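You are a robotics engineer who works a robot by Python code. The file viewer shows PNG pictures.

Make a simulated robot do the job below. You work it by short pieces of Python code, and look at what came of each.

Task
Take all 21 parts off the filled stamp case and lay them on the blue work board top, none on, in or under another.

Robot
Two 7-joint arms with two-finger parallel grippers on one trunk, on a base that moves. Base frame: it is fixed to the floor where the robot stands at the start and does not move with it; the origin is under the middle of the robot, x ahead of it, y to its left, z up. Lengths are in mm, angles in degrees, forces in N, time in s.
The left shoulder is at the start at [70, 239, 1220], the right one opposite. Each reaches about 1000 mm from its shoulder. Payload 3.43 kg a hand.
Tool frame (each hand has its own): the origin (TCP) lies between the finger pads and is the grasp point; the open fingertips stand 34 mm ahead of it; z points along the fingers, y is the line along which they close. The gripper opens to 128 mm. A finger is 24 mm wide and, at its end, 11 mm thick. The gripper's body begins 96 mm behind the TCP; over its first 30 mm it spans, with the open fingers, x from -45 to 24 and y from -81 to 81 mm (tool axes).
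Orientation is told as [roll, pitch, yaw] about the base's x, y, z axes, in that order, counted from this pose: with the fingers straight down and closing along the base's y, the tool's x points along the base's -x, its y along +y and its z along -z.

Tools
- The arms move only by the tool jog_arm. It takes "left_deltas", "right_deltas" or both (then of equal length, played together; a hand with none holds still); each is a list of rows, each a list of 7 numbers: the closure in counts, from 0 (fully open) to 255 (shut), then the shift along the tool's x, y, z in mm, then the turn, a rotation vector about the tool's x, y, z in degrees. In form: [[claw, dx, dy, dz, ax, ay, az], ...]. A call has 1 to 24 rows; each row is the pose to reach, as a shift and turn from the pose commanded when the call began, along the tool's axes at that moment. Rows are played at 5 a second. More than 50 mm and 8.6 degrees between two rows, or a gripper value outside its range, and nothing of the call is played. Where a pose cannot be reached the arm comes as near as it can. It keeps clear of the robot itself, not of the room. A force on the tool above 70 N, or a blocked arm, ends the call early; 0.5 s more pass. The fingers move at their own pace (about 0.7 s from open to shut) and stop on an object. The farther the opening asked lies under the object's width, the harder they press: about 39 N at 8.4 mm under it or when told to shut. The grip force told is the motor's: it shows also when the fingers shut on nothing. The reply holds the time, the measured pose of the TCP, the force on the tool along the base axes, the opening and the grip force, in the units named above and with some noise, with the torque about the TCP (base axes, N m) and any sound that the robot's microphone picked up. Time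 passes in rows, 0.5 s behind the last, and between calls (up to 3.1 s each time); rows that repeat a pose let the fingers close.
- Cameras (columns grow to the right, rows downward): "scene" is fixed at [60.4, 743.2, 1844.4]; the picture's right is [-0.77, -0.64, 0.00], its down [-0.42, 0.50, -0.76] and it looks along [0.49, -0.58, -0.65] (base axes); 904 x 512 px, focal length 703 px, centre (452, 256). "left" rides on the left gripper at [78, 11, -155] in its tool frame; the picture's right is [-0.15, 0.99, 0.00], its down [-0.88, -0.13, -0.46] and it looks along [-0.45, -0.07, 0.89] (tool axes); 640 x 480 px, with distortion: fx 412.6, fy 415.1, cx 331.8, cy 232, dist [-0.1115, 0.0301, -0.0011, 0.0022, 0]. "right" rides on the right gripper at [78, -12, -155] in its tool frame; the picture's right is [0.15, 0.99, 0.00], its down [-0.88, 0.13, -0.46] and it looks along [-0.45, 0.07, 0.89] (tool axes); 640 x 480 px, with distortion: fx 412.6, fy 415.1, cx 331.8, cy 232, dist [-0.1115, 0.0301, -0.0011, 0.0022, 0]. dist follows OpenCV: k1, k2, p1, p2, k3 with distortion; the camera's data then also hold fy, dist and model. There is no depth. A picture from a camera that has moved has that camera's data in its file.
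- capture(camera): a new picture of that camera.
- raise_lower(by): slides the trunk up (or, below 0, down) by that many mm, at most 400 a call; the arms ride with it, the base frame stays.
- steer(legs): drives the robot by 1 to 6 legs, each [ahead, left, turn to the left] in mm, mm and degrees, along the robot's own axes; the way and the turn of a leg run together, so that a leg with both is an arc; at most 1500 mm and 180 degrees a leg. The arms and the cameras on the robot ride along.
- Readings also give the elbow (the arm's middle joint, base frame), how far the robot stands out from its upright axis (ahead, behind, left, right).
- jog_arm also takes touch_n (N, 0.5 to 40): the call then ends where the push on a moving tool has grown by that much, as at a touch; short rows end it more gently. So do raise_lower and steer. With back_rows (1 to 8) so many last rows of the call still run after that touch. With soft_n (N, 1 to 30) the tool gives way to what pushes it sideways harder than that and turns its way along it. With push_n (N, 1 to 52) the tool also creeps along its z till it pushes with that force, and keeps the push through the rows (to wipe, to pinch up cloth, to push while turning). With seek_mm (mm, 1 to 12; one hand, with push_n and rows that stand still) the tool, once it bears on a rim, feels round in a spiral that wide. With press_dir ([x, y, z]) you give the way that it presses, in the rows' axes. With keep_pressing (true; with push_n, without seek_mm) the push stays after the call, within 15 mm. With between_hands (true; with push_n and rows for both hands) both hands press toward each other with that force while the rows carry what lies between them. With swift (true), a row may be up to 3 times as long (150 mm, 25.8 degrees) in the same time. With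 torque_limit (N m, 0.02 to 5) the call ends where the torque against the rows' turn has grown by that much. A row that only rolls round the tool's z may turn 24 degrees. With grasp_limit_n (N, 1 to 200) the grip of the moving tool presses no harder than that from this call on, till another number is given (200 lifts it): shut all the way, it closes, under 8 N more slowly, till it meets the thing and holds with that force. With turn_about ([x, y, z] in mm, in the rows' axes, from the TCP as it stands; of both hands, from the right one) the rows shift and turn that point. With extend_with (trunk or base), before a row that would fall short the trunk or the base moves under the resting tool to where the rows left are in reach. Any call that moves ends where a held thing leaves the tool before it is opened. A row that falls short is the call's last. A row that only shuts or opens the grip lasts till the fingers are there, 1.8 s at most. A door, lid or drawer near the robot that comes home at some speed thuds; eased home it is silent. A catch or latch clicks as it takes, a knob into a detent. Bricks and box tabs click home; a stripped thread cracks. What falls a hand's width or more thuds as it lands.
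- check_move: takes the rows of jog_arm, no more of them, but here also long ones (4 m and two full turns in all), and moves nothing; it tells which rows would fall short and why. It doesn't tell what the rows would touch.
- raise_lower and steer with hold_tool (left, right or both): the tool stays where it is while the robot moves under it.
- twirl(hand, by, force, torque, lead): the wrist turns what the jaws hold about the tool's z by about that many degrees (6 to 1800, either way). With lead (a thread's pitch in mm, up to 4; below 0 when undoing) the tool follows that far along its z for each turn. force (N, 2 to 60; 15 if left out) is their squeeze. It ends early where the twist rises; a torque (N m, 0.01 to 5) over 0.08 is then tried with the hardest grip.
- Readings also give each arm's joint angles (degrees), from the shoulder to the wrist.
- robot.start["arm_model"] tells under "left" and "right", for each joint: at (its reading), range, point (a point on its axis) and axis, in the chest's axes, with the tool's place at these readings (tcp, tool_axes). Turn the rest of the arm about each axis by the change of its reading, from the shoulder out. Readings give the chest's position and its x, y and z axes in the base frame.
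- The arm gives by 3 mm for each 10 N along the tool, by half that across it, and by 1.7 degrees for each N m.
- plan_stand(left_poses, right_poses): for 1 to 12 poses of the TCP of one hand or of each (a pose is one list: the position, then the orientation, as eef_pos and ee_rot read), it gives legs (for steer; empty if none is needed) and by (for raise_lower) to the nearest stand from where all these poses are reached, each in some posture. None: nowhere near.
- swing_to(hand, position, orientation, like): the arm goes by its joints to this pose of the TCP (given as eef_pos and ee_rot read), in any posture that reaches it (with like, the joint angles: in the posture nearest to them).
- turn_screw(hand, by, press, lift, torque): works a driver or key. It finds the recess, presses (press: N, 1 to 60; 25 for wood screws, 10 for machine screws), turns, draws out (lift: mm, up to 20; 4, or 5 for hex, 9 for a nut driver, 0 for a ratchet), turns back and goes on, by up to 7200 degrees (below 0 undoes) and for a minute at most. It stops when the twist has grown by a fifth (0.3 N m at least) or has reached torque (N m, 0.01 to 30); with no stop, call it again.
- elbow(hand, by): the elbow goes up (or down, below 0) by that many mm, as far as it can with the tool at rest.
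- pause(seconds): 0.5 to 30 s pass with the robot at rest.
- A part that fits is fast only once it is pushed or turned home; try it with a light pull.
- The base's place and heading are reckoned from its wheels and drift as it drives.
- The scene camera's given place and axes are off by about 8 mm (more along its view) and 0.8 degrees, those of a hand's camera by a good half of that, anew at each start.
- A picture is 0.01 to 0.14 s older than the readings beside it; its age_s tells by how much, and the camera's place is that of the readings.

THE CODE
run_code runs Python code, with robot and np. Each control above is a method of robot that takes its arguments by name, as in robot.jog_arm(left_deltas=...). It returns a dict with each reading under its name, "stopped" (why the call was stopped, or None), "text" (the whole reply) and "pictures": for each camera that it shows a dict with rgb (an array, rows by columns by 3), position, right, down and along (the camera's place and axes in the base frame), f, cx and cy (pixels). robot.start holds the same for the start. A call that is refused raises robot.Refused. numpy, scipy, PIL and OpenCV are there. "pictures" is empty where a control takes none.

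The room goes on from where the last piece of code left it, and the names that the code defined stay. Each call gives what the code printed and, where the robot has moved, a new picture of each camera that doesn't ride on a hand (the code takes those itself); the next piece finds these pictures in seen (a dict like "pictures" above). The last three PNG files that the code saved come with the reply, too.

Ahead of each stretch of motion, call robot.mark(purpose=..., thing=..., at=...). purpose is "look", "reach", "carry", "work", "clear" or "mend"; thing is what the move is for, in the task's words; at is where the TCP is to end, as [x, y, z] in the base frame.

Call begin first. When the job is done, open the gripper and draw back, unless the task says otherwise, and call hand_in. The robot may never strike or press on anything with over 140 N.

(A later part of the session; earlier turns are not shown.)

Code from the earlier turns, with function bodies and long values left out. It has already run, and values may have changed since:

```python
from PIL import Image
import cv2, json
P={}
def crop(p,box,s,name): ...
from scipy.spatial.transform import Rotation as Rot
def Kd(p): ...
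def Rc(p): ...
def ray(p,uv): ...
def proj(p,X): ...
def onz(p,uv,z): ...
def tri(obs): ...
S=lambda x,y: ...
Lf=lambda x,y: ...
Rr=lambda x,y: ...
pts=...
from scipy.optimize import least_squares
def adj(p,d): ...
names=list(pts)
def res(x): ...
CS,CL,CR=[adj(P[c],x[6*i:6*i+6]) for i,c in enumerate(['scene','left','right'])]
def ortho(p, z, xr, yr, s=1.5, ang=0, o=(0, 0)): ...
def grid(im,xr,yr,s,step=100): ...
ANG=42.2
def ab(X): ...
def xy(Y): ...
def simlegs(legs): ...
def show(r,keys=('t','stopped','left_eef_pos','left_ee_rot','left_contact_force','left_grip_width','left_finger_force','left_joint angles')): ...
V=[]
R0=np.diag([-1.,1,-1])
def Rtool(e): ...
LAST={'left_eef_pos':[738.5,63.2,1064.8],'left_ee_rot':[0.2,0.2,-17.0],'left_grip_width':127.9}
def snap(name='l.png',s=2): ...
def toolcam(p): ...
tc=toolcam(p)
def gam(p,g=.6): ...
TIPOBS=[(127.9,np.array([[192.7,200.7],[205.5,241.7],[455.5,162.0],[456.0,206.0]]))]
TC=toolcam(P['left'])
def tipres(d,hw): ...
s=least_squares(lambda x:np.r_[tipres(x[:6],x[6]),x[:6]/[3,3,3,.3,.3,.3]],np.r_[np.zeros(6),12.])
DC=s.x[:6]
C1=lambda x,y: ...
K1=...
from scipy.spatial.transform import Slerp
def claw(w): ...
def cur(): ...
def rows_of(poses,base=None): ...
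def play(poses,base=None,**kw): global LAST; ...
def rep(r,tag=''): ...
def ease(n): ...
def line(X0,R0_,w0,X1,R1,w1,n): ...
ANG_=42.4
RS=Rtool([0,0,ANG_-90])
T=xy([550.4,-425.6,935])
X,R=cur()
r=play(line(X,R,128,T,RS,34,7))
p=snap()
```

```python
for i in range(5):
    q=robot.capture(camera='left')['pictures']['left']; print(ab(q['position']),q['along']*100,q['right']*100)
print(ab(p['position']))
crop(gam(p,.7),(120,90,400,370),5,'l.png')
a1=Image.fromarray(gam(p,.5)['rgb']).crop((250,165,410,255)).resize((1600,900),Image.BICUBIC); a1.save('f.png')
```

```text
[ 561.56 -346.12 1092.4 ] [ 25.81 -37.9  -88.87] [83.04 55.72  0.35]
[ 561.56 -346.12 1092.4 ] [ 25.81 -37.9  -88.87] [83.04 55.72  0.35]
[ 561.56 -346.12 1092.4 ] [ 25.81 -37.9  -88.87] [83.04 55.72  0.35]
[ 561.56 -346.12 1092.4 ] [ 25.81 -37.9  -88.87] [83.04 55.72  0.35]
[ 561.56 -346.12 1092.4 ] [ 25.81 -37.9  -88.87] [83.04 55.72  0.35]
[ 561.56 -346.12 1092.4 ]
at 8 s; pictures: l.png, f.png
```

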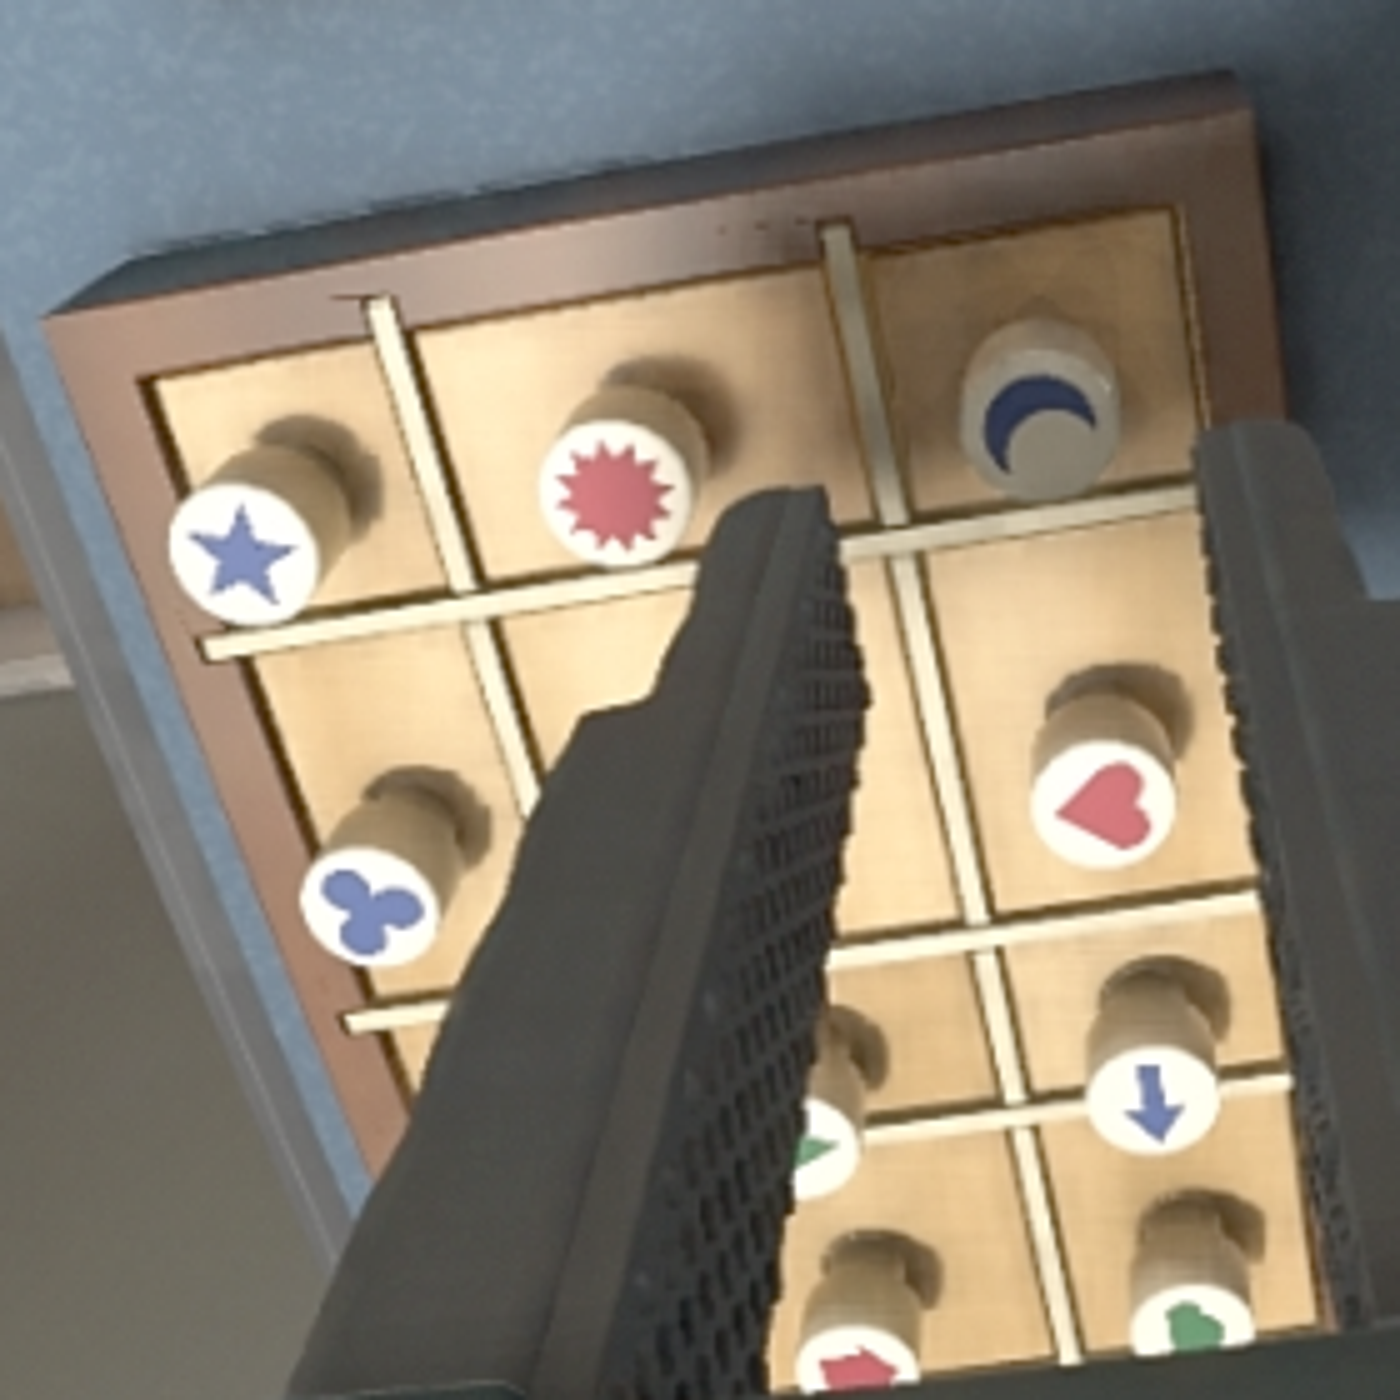

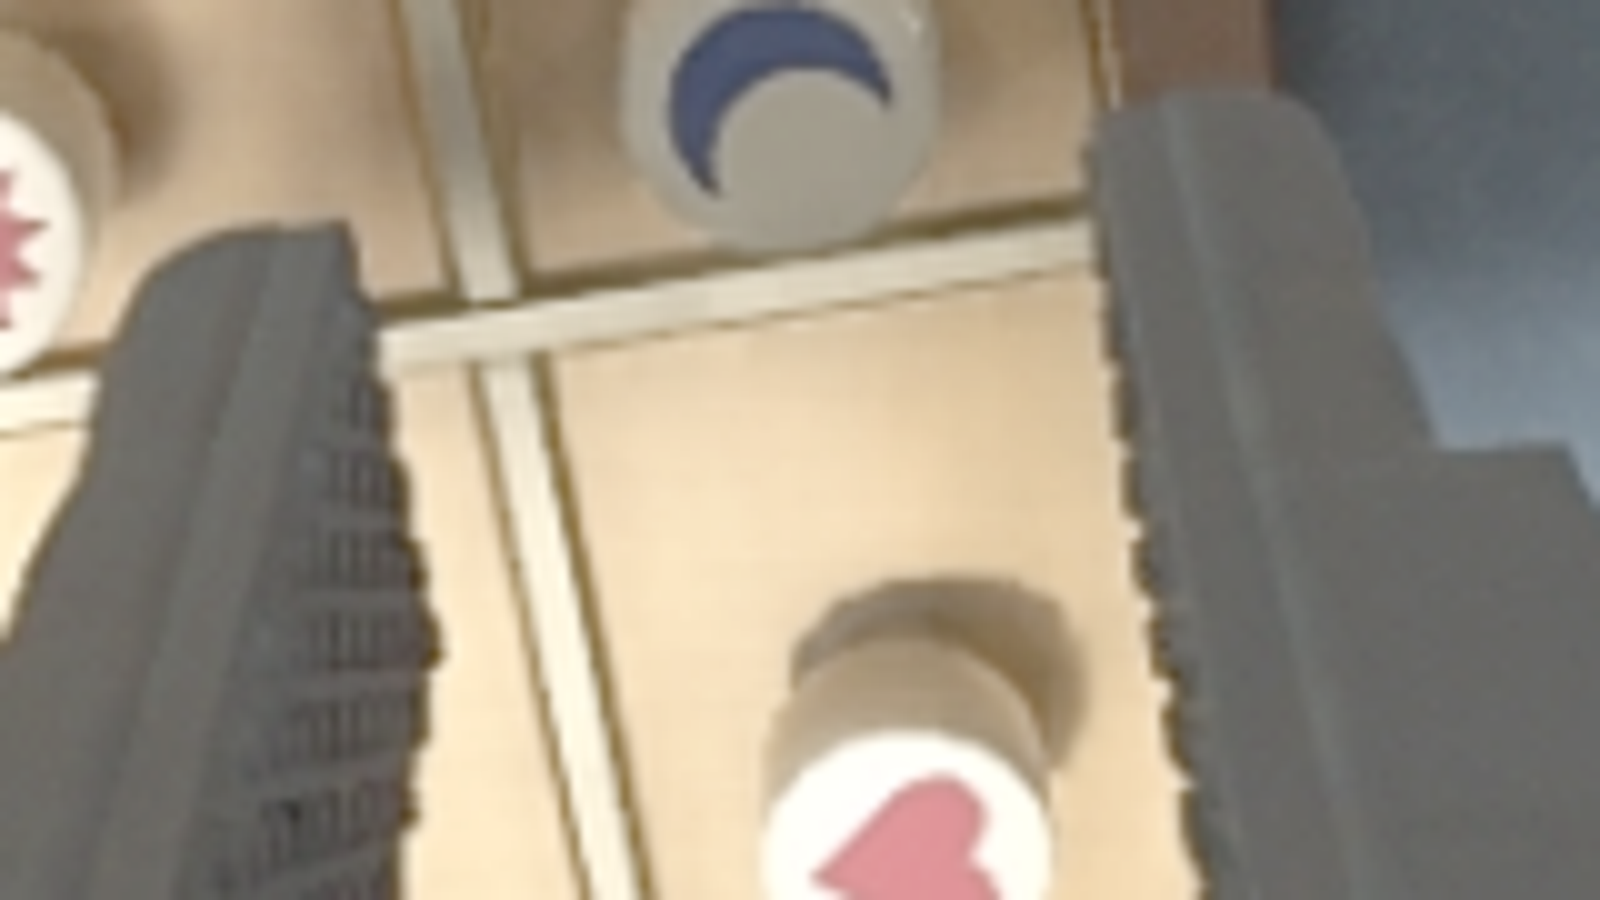

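```python
TIPOBS.append((34.9,np.array([[284.0,186.7],[293.5,230.0],[359.3,176.3],[np.nan,np.nan]])))
C2=lambda x,y:(120+(x+.5)/5-.5,90+(y+.5)/5-.5)
OBS={} # name -> list of (view,uv)
VW=[P['left'],V[0],V[1]]
def add(v,f,d):
    for k,uv in d.items(): OBS.setdefault(k,[]).append((v,np.array(f(*uv))))
add(0,Lf,{k:pts[k][1] for k in names})
add(1,C1,K1)
add(1,C1,{'c_top_moon':(1171,312),'long1':(874,224),'long2':(546,94),'long1b':(524,1355),'short1':(1041,558),'short2':(925,866),'short3':(870,1014),'short4':(788,1240),'short1f':(271,265),'short2f':(200,603),'short3f':(166,765),'short4f':(122,1013),'c_top_crown':(743,1450),'c_top_fish':(59,1224),'rail':(1120,62),'x11':(798,463),'x12':(703,779),'x13':(652,934),'x14':(576,1165),'x21':(484,345),'x22':(400,673),'x23':(360,830)})
add(2,C2,{'star':(244,554),'sun':(615,493),'moon':(1039,424),'trefoil':(370,907),'heart':(1102,804),'arrow':(1152,1100),'c_top_star':(44,317),'c_bot_star':(135,259),'c_top_moon':(1251,107),'c_bot_moon':(1233,70),'long1':(835,224),'long2':(380,299),'short1f':(204,649),'short2f':(345,1023),'x11':(897,538),'x12':(981,937),'x13':(1019,1115),'x21':(471,605)})
add(2,lambda x,y:((x+.5)/2-.5,(y+.5)/2-.5),{'rail':(647,112)})
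def group(k):
    if k.startswith('c_top'): return 1
    if k.startswith('c_bot'): return 2
    if k[:4] in('long','shor') or k[0]=='x': return 3
    if k.startswith('blk'): return 4
    if k=='rail': return 5
    return 0
def drift(p,d):
    R=Rot.from_euler('z',d[2],degrees=True).as_matrix(); q=dict(p)
    q['position']=R@p['position']+[d[0],d[1],0]; q['right'],q['down'],q['along']=(R@Rc(p)).T; return q
def BA():
    nm=list(OBS); nv=len(VW)
    def unpack(x): return x[:6],x[6],x[7:10],x[10:16],x[16:16+6*nv].reshape(nv,6),x[16+6*nv:].reshape(-1,2)
    def cams(x):
        d,hw,dr,zs,pv,XY=unpack(x)
        cs=[adj(v,d+pv[i]) for i,v in enumerate(VW)]; cs[0]=drift(cs[0],dr); return cs
    def res(x):
        d,hw,dr,zs,pv,XY=unpack(x); cs=cams(x); r=[]
        for i,k in enumerate(nm):
            X=np.r_[XY[i],zs[group(k)]]
            for v,uv in OBS[k]: r+=list((proj(cs[v],X)[0]-uv)/.35)
        return np.r_[r,tipres(d,hw),d/[3,3,3,.3,.3,.3],dr/[5,5,.5],(pv/[.6,.6,.4,.08,.08,.08]).ravel()]
    x0=np.r_[DC,11.5,0,0,0,[867,845,820,846,844,825],np.zeros(6*nv),np.concatenate([onz(VW[OBS[k][-1][0]],OBS[k][-1][1],850)[0,:2] for k in nm])]
    s=least_squares(res,x0,loss='soft_l1',f_scale=2); d,hw,dr,zs,pv,XY=unpack(s.x)
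    cov=np.linalg.inv(s.jac.T@s.jac); sd=np.sqrt(np.diag(cov))
    print('cost',s.cost,len(s.fun),'d',d,'hw',hw,'drift',dr,'zs',zs,'sd',sd[10:16]); print(pv)
    return d,zs,{k:np.r_[XY[i],zs[group(k)]] for i,k in enumerate(nm)},cams(s.x)
TC['position']=np.mean([toolcam(v)['position'] for v in VW],0)
DC,ZS,PT,CAMS=BA()
for k,v in PT.items(): print(k,ab(v))
```

```text
cost 36.16278251091302 197 d [ 1.14 -2.    4.27  0.21  0.09  0.31] hw 11.428775524056725 drift [-0.26  1.13  0.44] zs [856.86 833.66 810.   834.53 943.39 812.4 ] sd [       1.9         2.15        2.29        2.04 18488521.73        2.34]
[[ 0.02 -0.07  0.06 -0.04  0.04  0.01]
 [-0.13 -0.22 -0.15  0.05 -0.07  0.03]
 [ 0.29  0.2   0.07  0.01  0.03 -0.05]]
star [ 450.91 -427.    856.86]
sun [ 498.63 -426.55  856.86]
moon [ 550.24 -425.98  856.86]
flower [ 498.8  -478.01  856.86]
heart [ 550.5  -477.51  856.86]
drop [ 498.95 -525.99  856.86]
arrow [ 550.71 -525.67  856.86]
house [ 499.32 -570.16  856.86]
club [ 550.84 -569.51  856.86]
crown [ 551.16 -620.6   856.86]
c_top_star [ 424.1  -399.17  833.66]
c_top_moon [ 580.44 -397.95  833.66]
c_bot_star [ 426.1  -398.25  810.  ]
c_bot_moon [ 580.24 -397.52  810.  ]
long1 [ 527.79 -403.97  834.53]
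long2 [ 468.59 -404.17  834.53]
long1b [ 529.39 -646.52  834.53]
short1 [ 574.92 -446.19  834.53]
short2 [ 575.01 -509.21  834.53]
short3 [ 574.98 -542.37  834.53]
short4 [ 575.25 -597.37  834.53]
blk [ 586.11 -347.22  943.39]
blk2 [ 490.8  -348.43  943.39]
rail [ 557.06 -363.79  812.4 ]
trefoil [ 451.35 -478.41  856.86]
leaf [ 451.49 -526.35  856.86]
diamond [ 451.7  -570.37  856.86]
fish [ 451.54 -620.83  856.86]
short1f [ 429.99 -447.5   834.53]
short2f [ 430.4  -510.63  834.53]
short3f [ 430.28 -543.86  834.53]
short4f [ 431.03 -599.04  834.53]
c_top_crown [ 581.96 -653.08  833.66]
c_top_fish [ 425.44 -654.45  833.66]
x11 [ 528.06 -446.4   834.53]
x12 [ 528.92 -509.12  834.53]
x13 [ 529.09 -542.39  834.53]
x14 [ 528.47 -597.29  834.53]
x21 [ 469.2  -447.05  834.53]
x22 [ 469.65 -509.84  834.53]
x23 [ 469.46 -542.75  834.53]
at 8 s; pictures: none, as the robot has not moved
```

```python
T=np.r_[PT['moon'][:2],875.]
robot.mark(purpose='reach',thing='moon stamp',at=T.round(1).tolist())
X,R=cur()
r=play(line(X,R,34,T,RS,34,5),touch_n=5); rep(r)
p=snap()
print(toolcam(p)['position'])
crop(gam(p,.55),(200,90,440,290),6,'f.png')
```

```text
t 10.5 ab [ 550.2 -427.   875.4] rot [0.1, 0.4, -47.6] F [0.9, -0.3, 0.1] w 34.9 g 0.1  []
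[  79.06   10.67 -155.03]
at 11 s; pictures: scene, l.png, f.png
```

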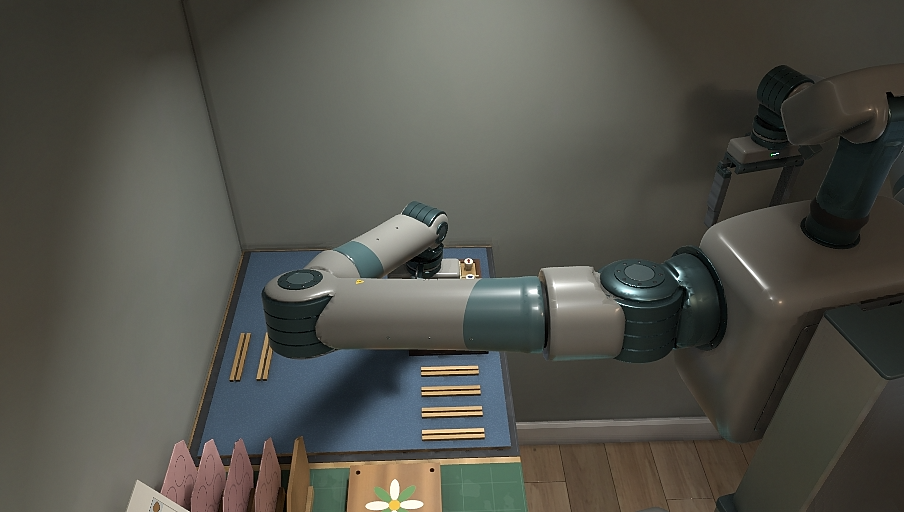

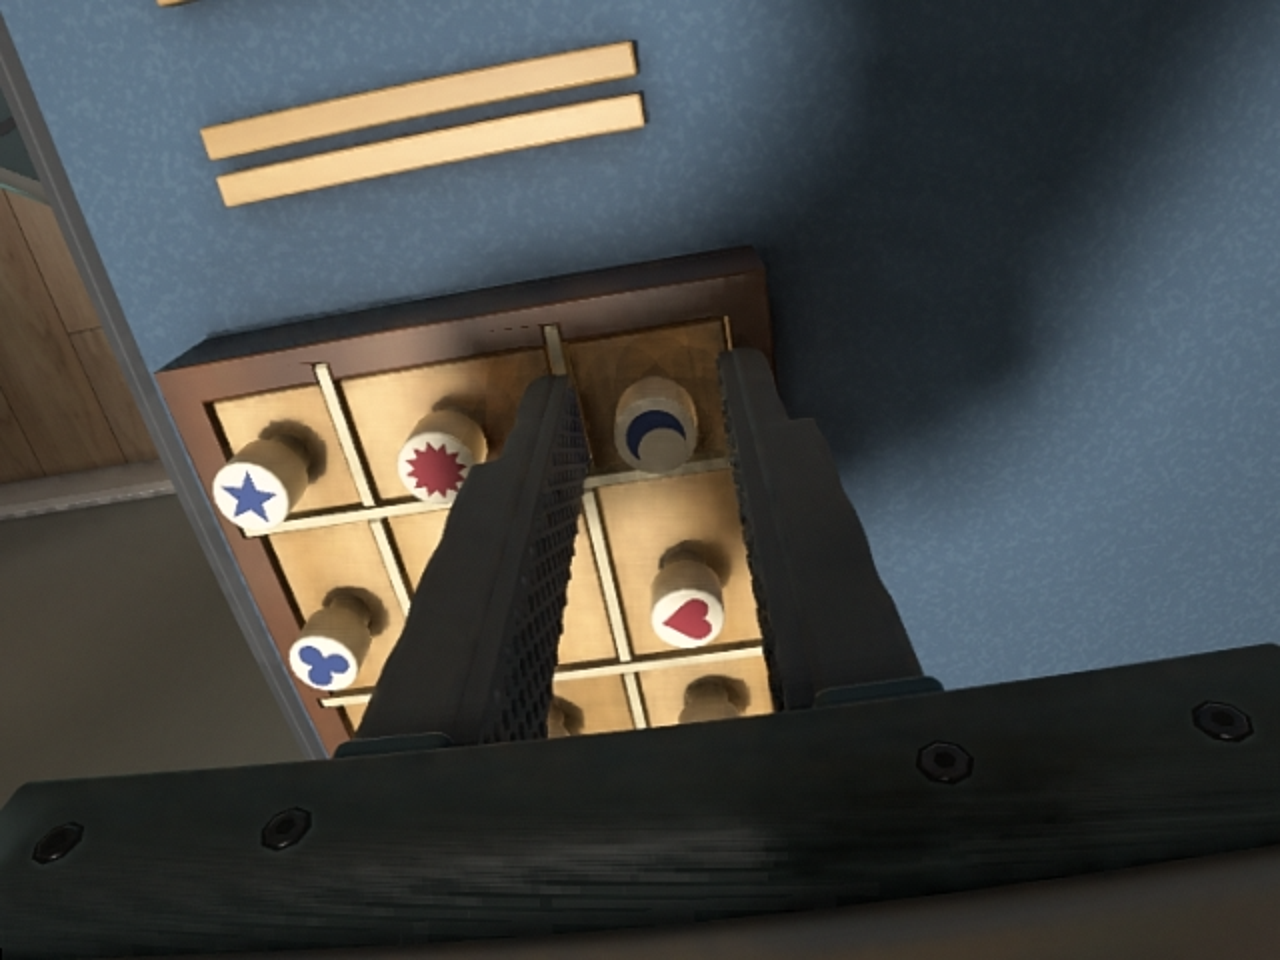

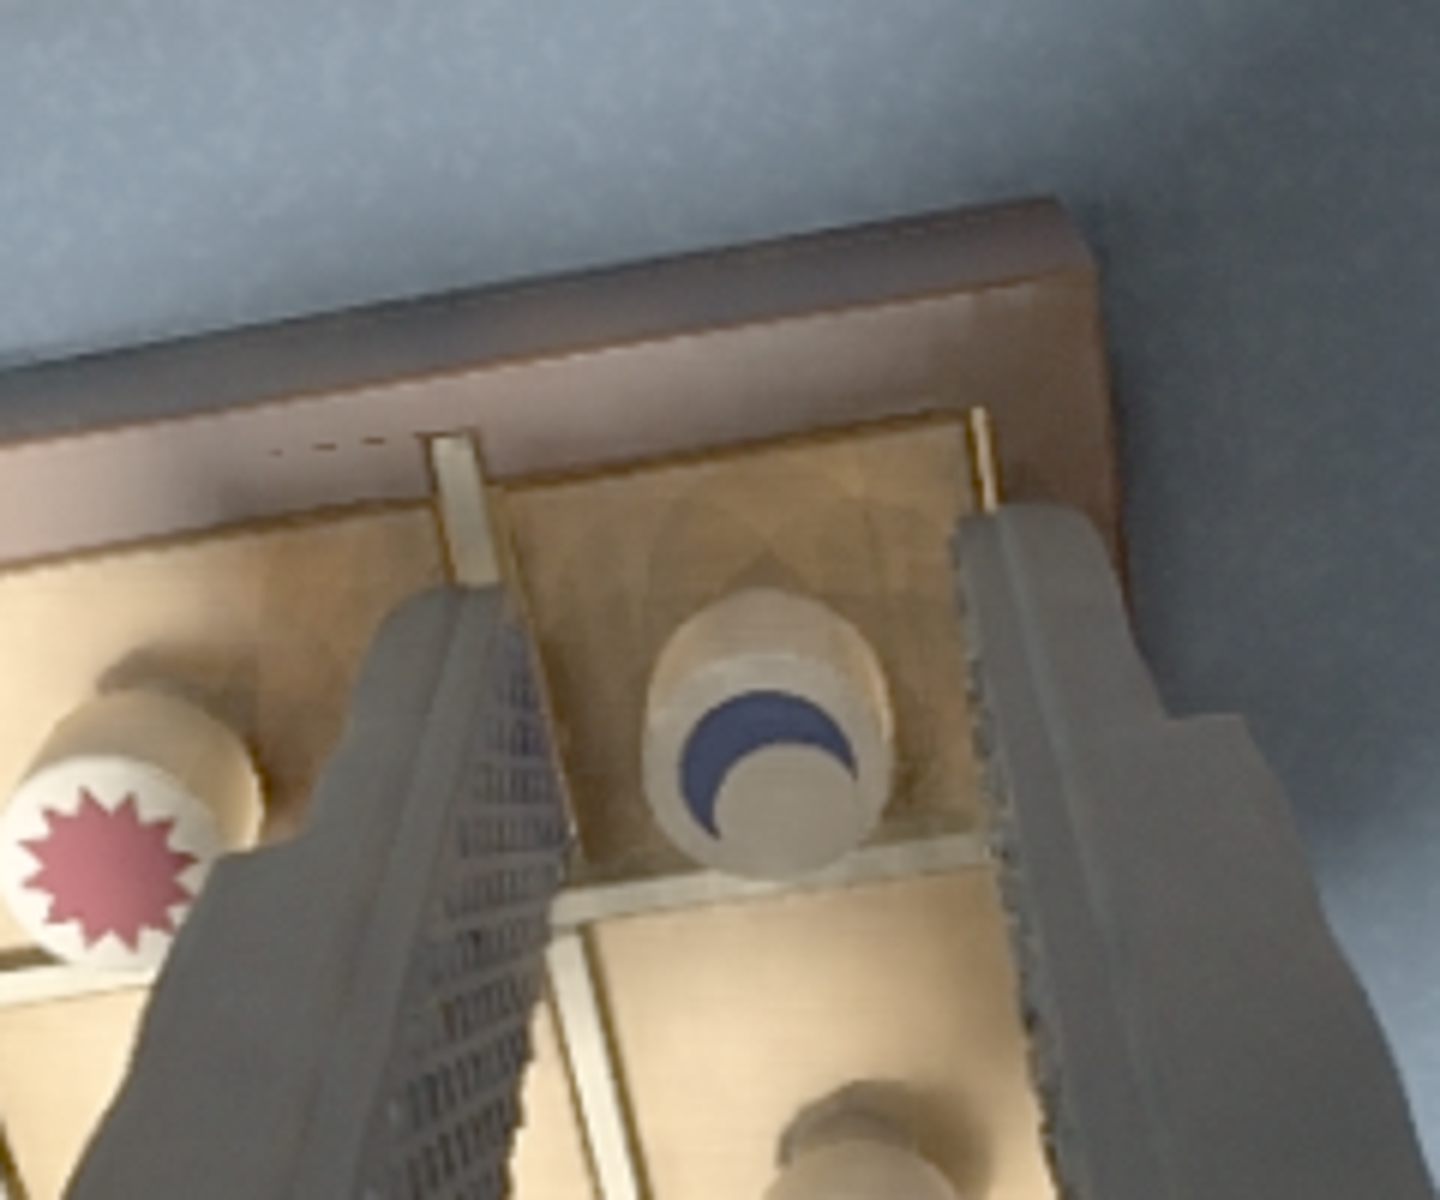

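```python
C3=lambda x,y:(200+(x+.5)/6-.5,90+(y+.5)/6-.5)
H2=lambda x,y:((x+.5)/2-.5,(y+.5)/2-.5)
VW.append(V[2])
add(3,C3,{'moon':(767,767),'sun':(108,868),'c_top_moon':(1098,267),'c_bot_moon':(1056,198),'long1':(450,437)})
add(3,H2,{'star':(250.5,496),'trefoil':(323.5,663),'heart':(687.5,617.5),'c_top_star':(155,373),'c_bot_star':(209,339),'long2':(320.5,365),'short2f':(323,703),'x12':(627,667),'x21':(373,512),'rail':(644,125)})
for k in ('blk','blk2'): OBS.pop(k,None)
OBS['blk']=[(0,np.array(Lf(740,612))),(1,np.array(C1(1088,349))),(2,np.array(C2(1171,213))),(3,np.array(C3(962,421)))]
TC['position']=np.array([78.2,11.1,-155.3])
Rm=Rot.from_matrix([Rc(toolcam(v)) for v in VW]).mean().as_matrix(); TC['right'],TC['down'],TC['along']=Rm.T
DC,ZS,PT,CAMS=BA()
for k,v in PT.items():
    if group(k)==0: print(k,ab(v))
def camtool(p):
    R=Rc(p)@Rc(TC).T; return p['position']-R@TC['position'],R
def eul(R): return Rot.from_matrix(R@R0).as_euler('xyz',degrees=True)
for v in VW: 
    X,R=camtool(v); print(ab(X),eul(R),'|',ab(v['tcp']),v['rot'])
tcal=adj(TC,DC)
print('knob in tool',onz(tcal,C3(767,767),875.4-ZS[0]), onz(tcal,[C3(643,760),C3(892,760)],875.4-ZS[0]))
```

```text
cost 52.03824031311132 237 d [ 3.5  -1.67  3.81  0.15  0.04  0.25] hw 11.43951660272983 drift [ 0.14 -0.19  0.51] zs [856.54 834.25 808.6  834.09 830.62 811.76] sd [1.13 1.37 1.57 1.24 1.56 1.63]
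[[-0.   -0.09  0.08 -0.02  0.05  0.01]
 [-0.48  0.   -0.15  0.03 -0.08 -0.03]
 [-0.16 -0.14  0.13  0.03  0.02 -0.1 ]
 [ 0.72 -0.   -0.11 -0.02 -0.02  0.12]]
star [ 452.12 -427.52  856.54]
sun [ 499.85 -427.12  856.54]
moon [ 551.76 -426.44  856.54]
flower [ 500.19 -478.68  856.54]
heart [ 552.09 -478.04  856.54]
drop [ 500.39 -526.88  856.54]
arrow [ 552.35 -526.44  856.54]
house [ 500.82 -571.3   856.54]
club [ 552.55 -570.5   856.54]
crown [ 552.94 -621.85  856.54]
trefoil [ 452.63 -479.2   856.54]
leaf [ 452.73 -527.32  856.54]
diamond [ 452.97 -571.56  856.54]
fish [ 452.85 -622.3   856.54]
[ 674.71 -262.14 1065.66] [-0.09  0.11  0.04] | [ 671.88 -264.2  1065.  ] [-0.1  0.1  0. ]
[ 591.87 -449.18 1065.28] [  0.18   0.14 -17.06] | [ 589.54 -449.25 1064.8 ] [  0.2   0.2 -17. ]
[ 550.78 -424.82  937.33] [  0.07  -0.18 -47.7 ] | [ 550.18 -424.77  936.5 ] [  0.   -0.2 -47.7]
[ 549.65 -426.02  875.11] [  0.04   0.43 -47.58] | [ 550.22 -426.96  875.4 ] [  0.1   0.4 -47.6]
knob in tool [[-0.61  1.41 18.86]] [[ 1.4  -7.77 18.86]
 [-1.48 10.84 18.86]]
at 11 s; pictures: none, as the robot has not moved
```

```python
T=np.r_[PT['moon'][:2],875.]
r=play([(T,RS,24),(T,RS,14),(T,RS,14)]); rep(r)
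robot.mark(purpose='carry',thing='moon stamp',at=xy([803,-235,871]).round(1).tolist())
r=play(line(T,RS,14,T+[0,0,38],RS,14,4),base=(T,RS),touch_n=8); rep(r)
p=snap()
crop(gam(p,.55),(200,90,440,290),6,'f.png')
```

```text
t 11.4 ab [ 552.2 -425.1  875.6] rot [0.0, -0.1, -47.7] F [0.1, 0.7, 0.7] w 17.4 g 15.5  []
 t 13.6 ab [ 550.2 -425.7  912.6] rot [0.0, 0.0, -47.7] F [0.1, 0.6, -0.5] w 17.4 g 15.1  []
at 14 s; pictures: scene, l.png, f.png
```

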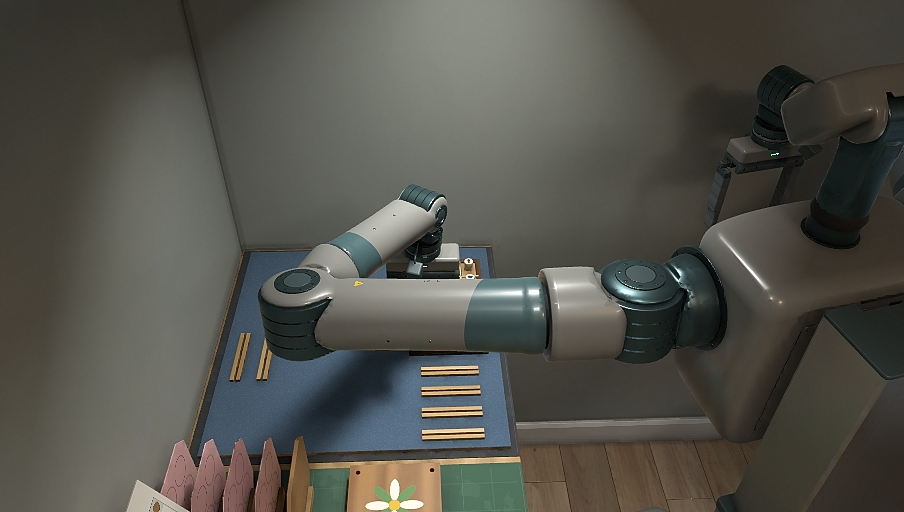

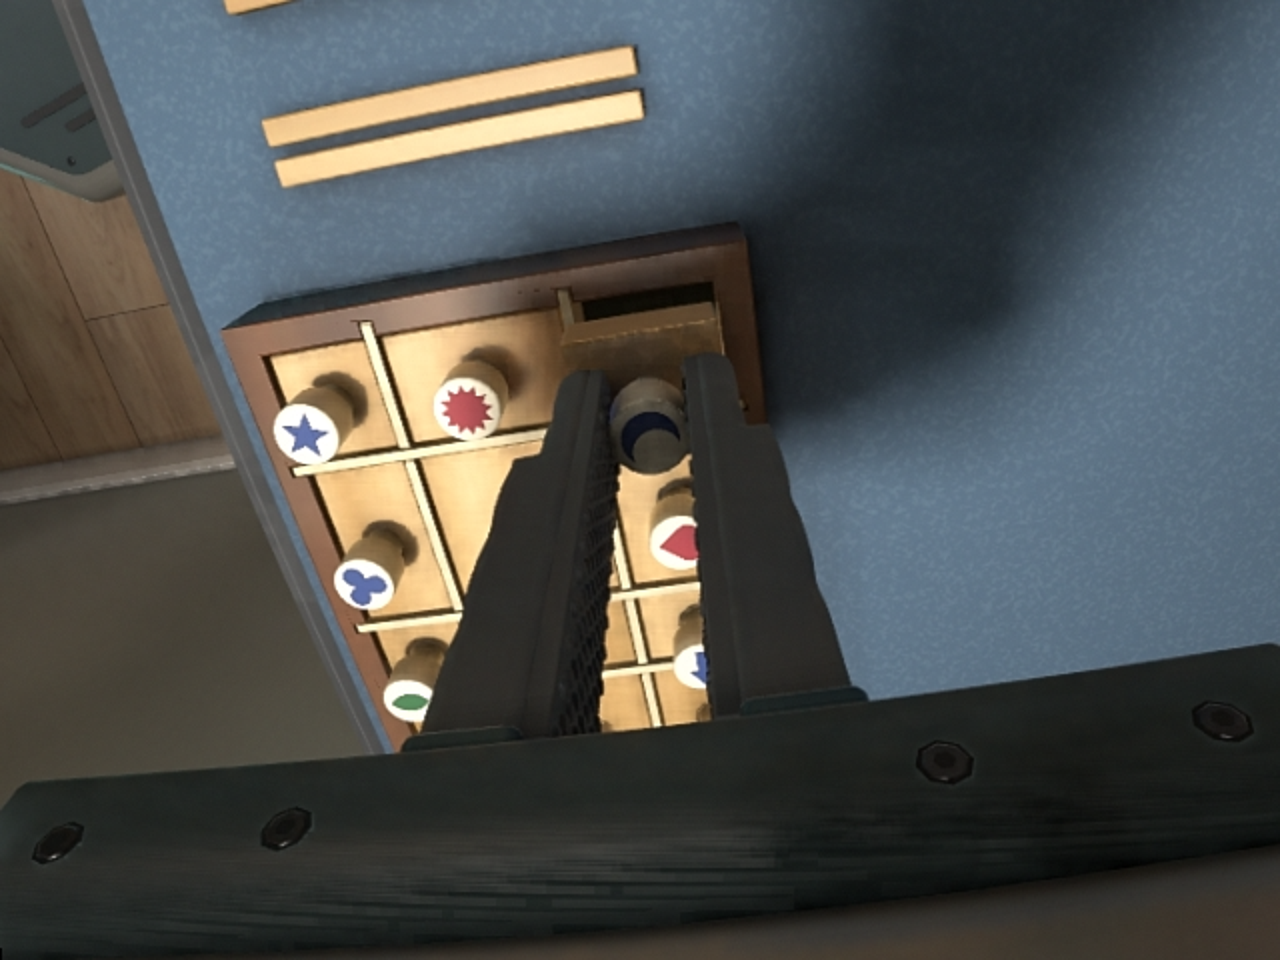

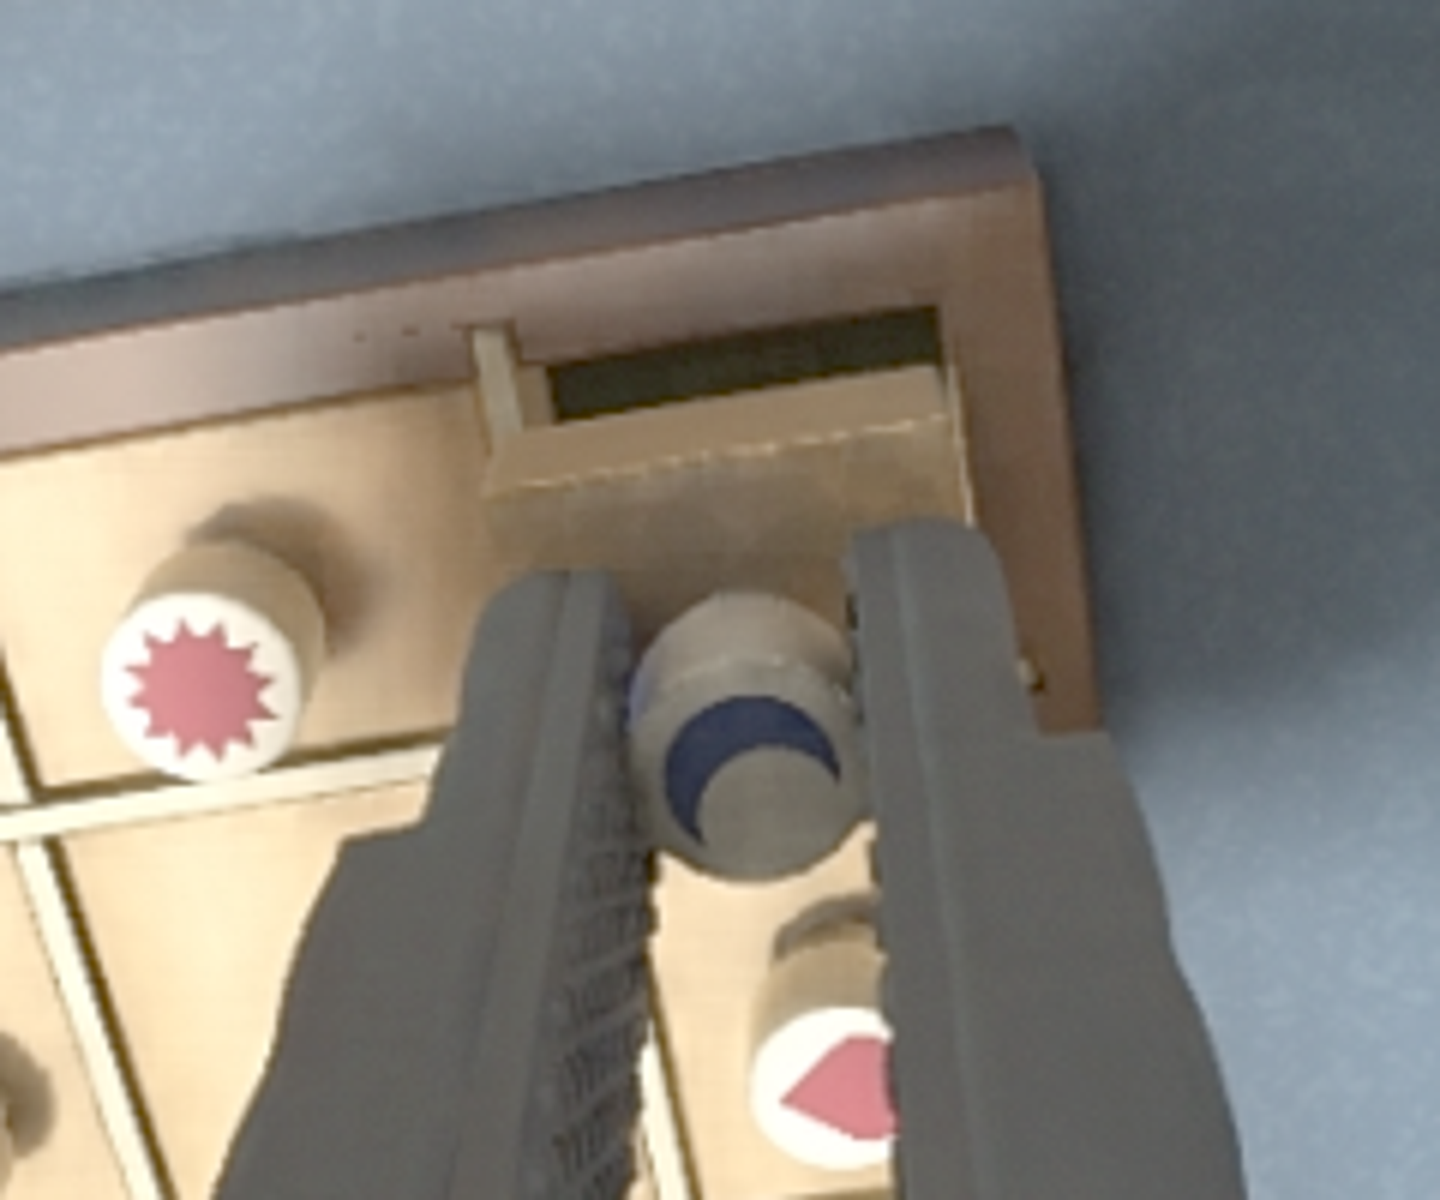

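```python
CMD=(T+[0,0,38],RS)
zb=809
xr,yr,sc=(380,980),(-760,-150),1.8
ims=[ortho(CAMS[0],zb,xr,yr,sc,ANG),ortho(CAMS[1],zb,xr,yr,sc,ANG)]
rowsA=[452.4,500.3,552.3]; wA=[31,54,40]
colsB=[-427,-478.6,-526.9,-571,-622]; wB=[35,58,28,50,43]
NAMES=[['star','trefoil','leaf','diamond','fish'],['sun','flower','drop','house','key'],['moon','heart','arrow','club','crown']]
PA=[684,744,808]; PB=[-228,-292,-352,-408,-472]
def px(a,b): return int((yr[1]-b)*sc),int((xr[1]-a)*sc)
for n,im in zip('sl',ims):
    im=grid(im,xr,yr,sc)
    for i in range(3):
        for j in range(5): cv2.rectangle(im,px(PA[i]+wA[i]/2,PB[j]+wB[j]/2),px(PA[i]-wA[i]/2,PB[j]-wB[j]/2),(255,0,0),2)
    for b in (-560,-598,-636,-674): cv2.rectangle(im,px(825,b+20),px(680,b),(0,255,0),2)
    for a in (617,652): cv2.rectangle(im,px(a,-420),px(a-20,-662),(0,255,0),2)
    Image.fromarray(im).save(n+'.png')
```

```text
at 14 s; pictures: s.png, l.png
```

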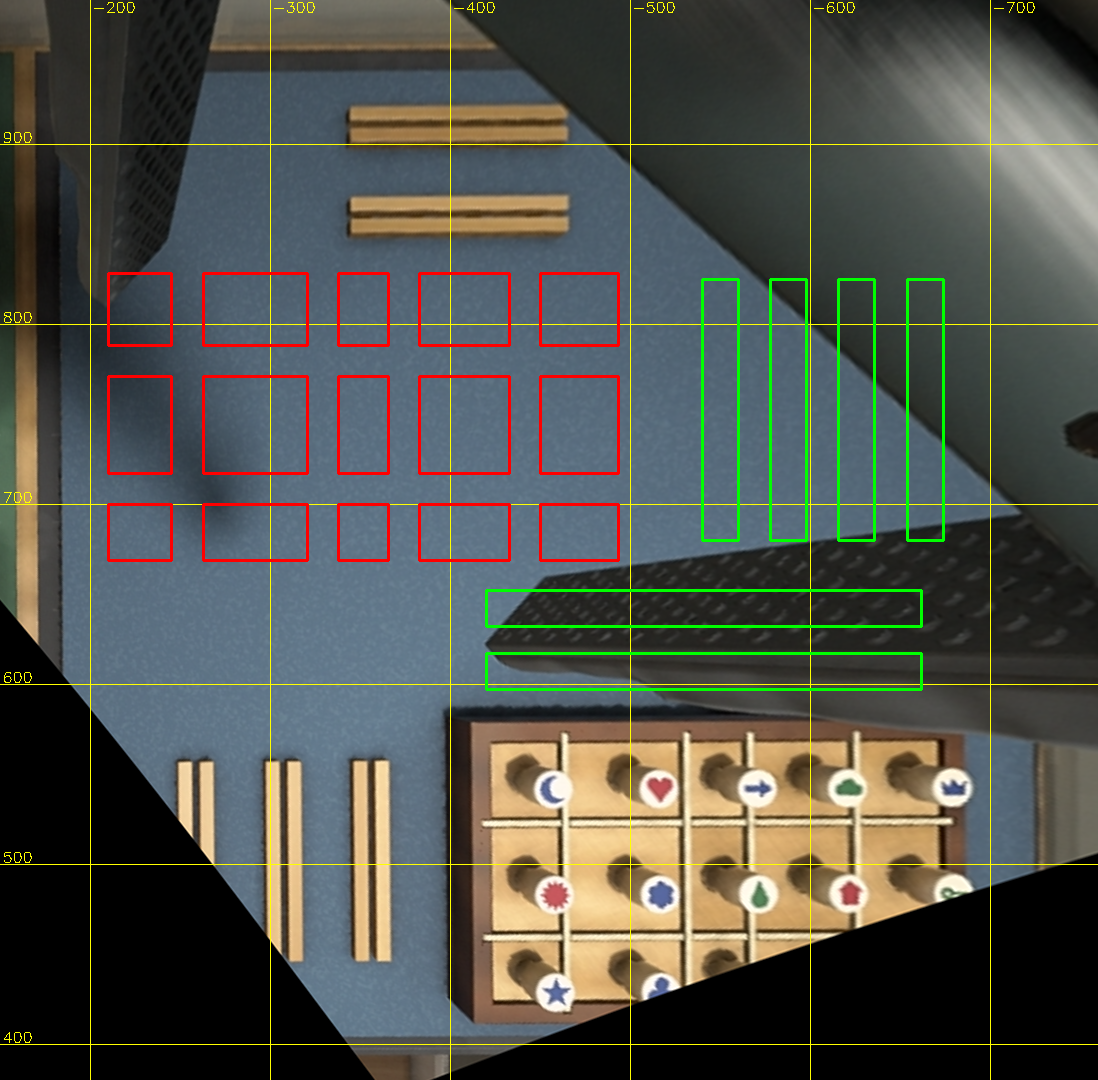

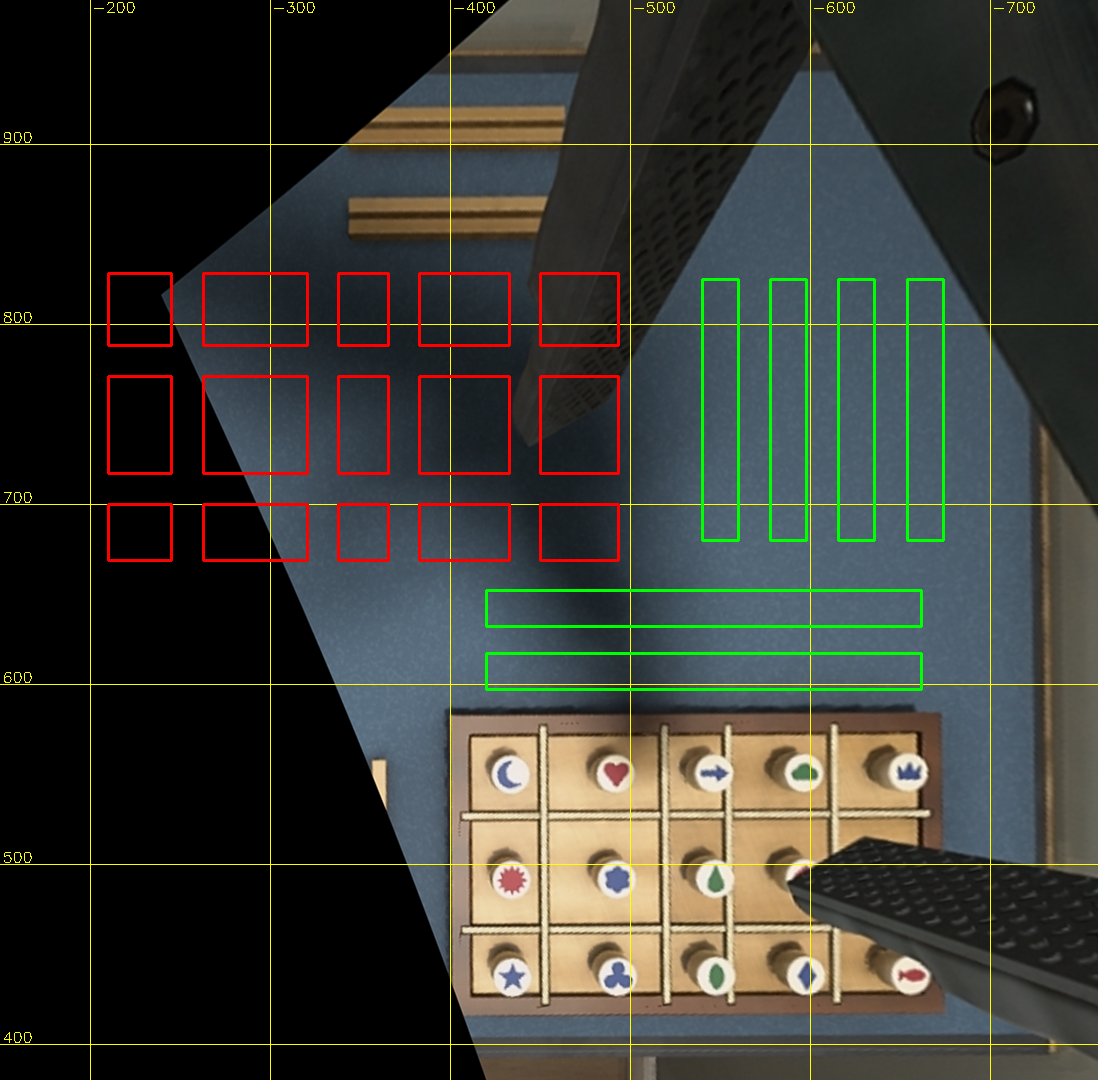

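```python
crop(gam(P['scene'],.8),(110,400,350,512),6,'s.png')
crop(gam(P['left'],.8),(420,0,640,240),5,'l.png')
for s_,l_ in [((269,438),(1000,205)),((240,439),(1058,266)),((211,439),(1112,322)),((300,437),(1015,170)),((269,438),(1100,250)),((240,439),(1150,322))]:
    X,e=tri([(CS,s_),(CL,H2(*l_))]); print(ab(X),e)
```

```text
[ 777.45 -158.92  896.  ] [17.7, 17.7]
[ 822.01 -159.84  889.33] [21.1, 21.1]
[ 866.7  -160.68  885.06] [24.4, 24.4]
[ 741.72 -148.39  921.77] [1.0, 1.0]
[ 788.02 -146.5   923.95] [0.1, 0.1]
[ 832.73 -150.04  916.93] [2.0, 2.0]
at 14 s; pictures: s.png, l.png
```

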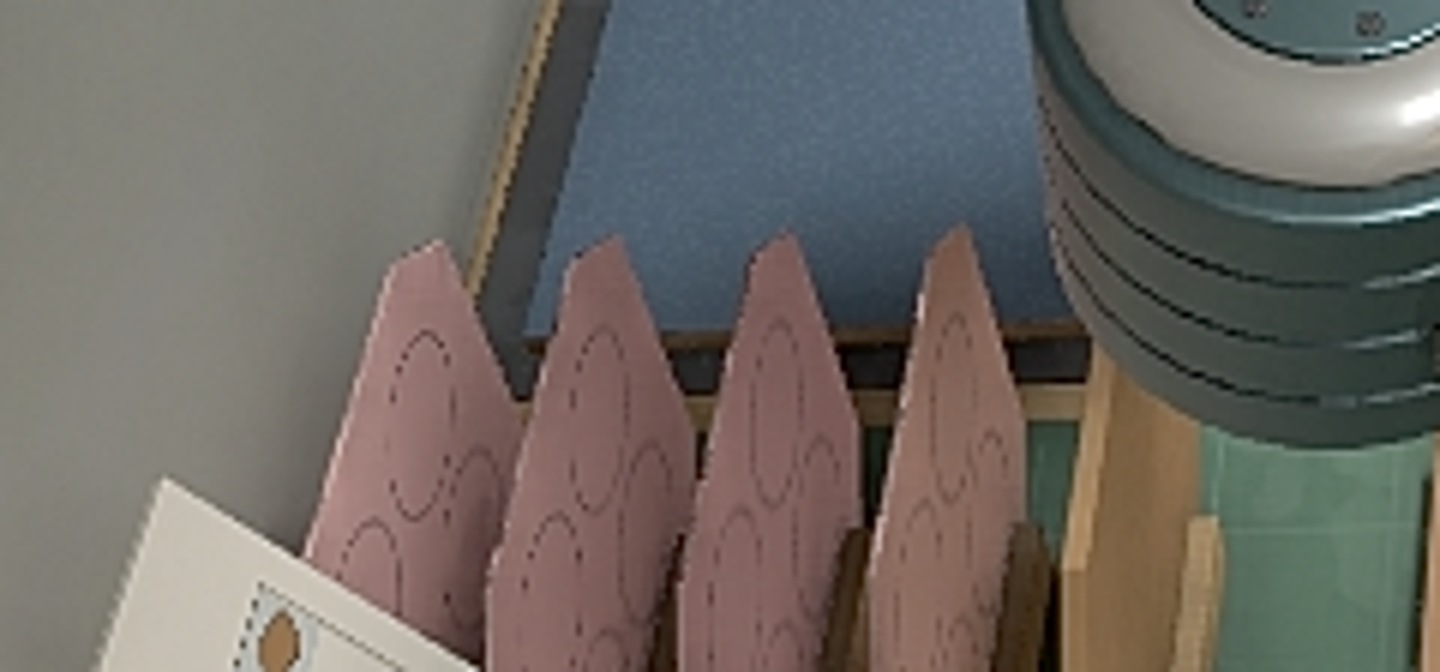

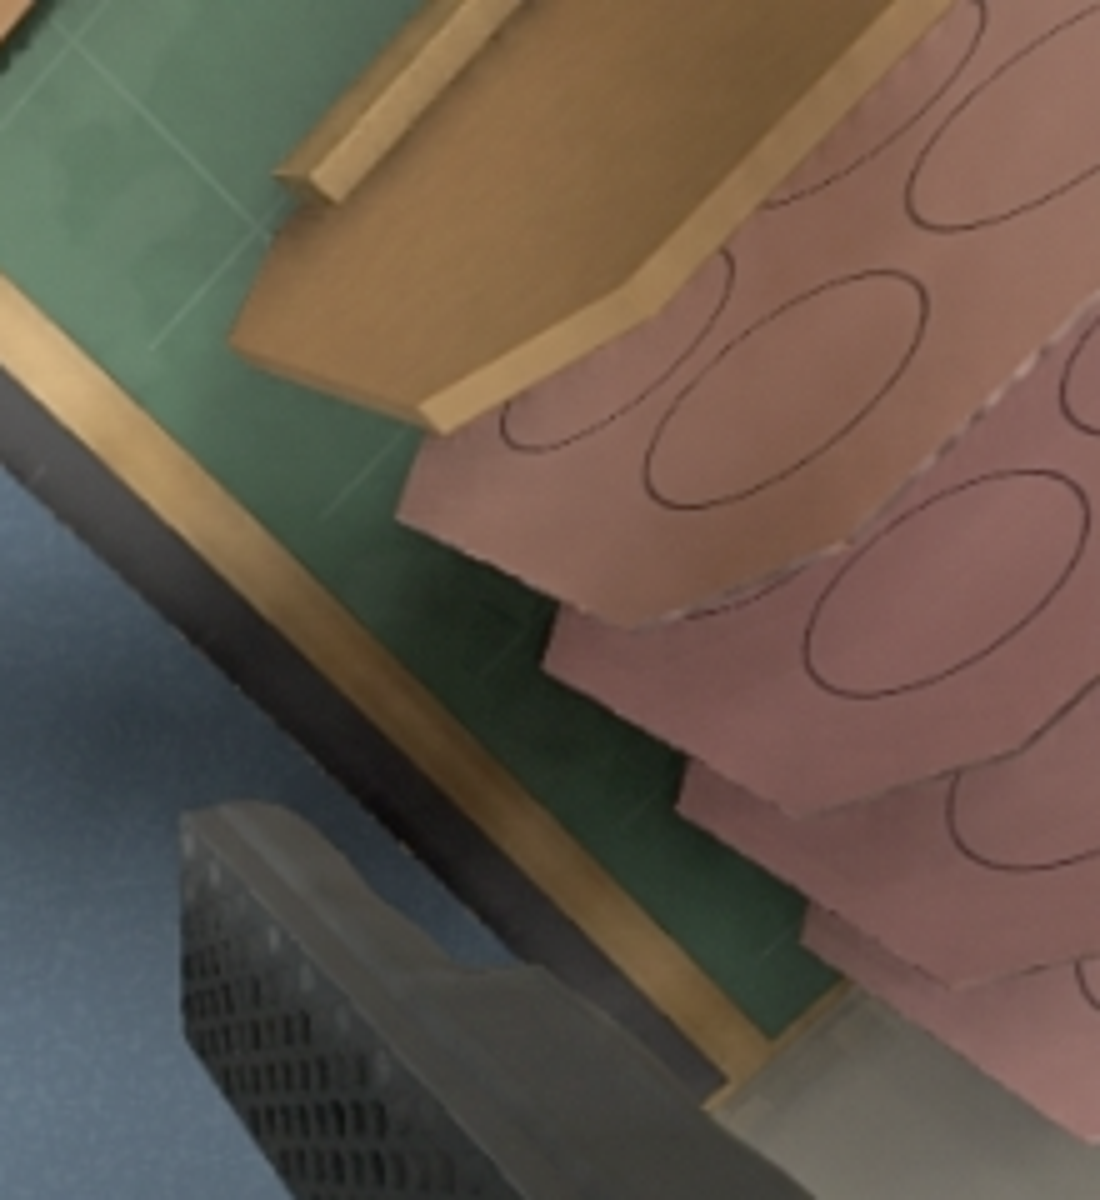

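```python
from scipy.interpolate import CubicSpline
def arc(A,B,zc,n=None,up=14,dn=14,step=42):
    # from A rise to height zc, cross, and sink to B, with rounded corners; returns points of rows
    A=np.array(A,float);B=np.array(B,float);d=B[:2]-A[:2];L=np.linalg.norm(d);u=d/L
    pts=[A]
    r1=min(up,max(zc-A[2],0)); r2=min(dn,max(zc-B[2],0)); h1=min(2.5*r1,L/2); h2=min(2.5*r2,L/2)
    for t in np.linspace(0,np.pi/2,12): pts.append(np.r_[A[:2]+u*h1*(1-np.cos(t)),zc-r1+r1*np.sin(t)])
    for t in np.linspace(0,np.pi/2,12): pts.append(np.r_[B[:2]-u*h2*(1-np.sin(t)),zc-r2+r2*np.cos(t)])
    pts.append(B); pts=np.array(pts)
    seg=np.diff(pts,axis=0); cost=np.sqrt(seg[:,0]**2+seg[:,1]**2+(2.3*seg[:,2])**2)+1e-9   # slower when vertical
    s=np.r_[0,np.cumsum(cost)]; n=n or int(np.ceil(s[-1]/step))
    tt=np.arange(1,n+1)/n; tt=.85*tt+.15*(3*tt**2-2*tt**3)
    return [np.array([np.interp(t*s[-1],s,pts[:,k]) for k in range(3)]) for t in tt]
def go(poses,**kw):
    global CMD
    r=play(poses,base=CMD,**kw)
    CMD=(np.array(poses[-1][0],float),poses[-1][1]) if not r['stopped'] else None
    return r
D=xy([PA[2],PB[0],878])
path=arc(CMD[0],D,916)
r=go([(X,RS,14) for X in path]); rep(r); print(len(path),r['left_joint angles'],r['left_elbow'])
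if not r['stopped']:
    r=go([(D-[0,0,z],RS,14) for z in (3,6,9,12,15,18)],touch_n=3); rep(r); print(r['text'][:300])
p=snap()
```

```text
t 16.2 ab [ 808.3 -225.9  873.5] rot [0.0, -0.1, -47.7] F [-0.2, -1.0, 0.1] w 17.4 g 15.6  []
10 [82.1, 103.9, -101.3, 98.1, 89.3, -70.8, -19.5] [452.5, 499.9, 1223.0]
 t 17.7 ab [ 808.5 -226.5  868.9] rot [0.0, 0.0, -47.7] F [-0.6, 0.3, 0.7] w 17.4 g 15.3 STOP stopped in row 5 (left hand): the force on the tool changed by as much as was asked; the commanded pose now lies on the row's line, as far along as the tool got []
t: 17.7
left_eef_pos: [751.1, 375.3, 868.9]
left_ee_rot: [0.0, 0.0, -47.7]
left_contact_force: [-0.6, 0.3, 0.7]
left_torque: [0.0, -0.02, 0.04]
left_grip_width: 17.4
left_finger_force: 15.3
left_joint angles: [81.5, 103.5, -101.8, 97.8, 89.3, -69.8, -19.4]
left_elbow: [451.6, 496.7, 1223.4]
right_ee
at 18 s; pictures: scene, l.png
```

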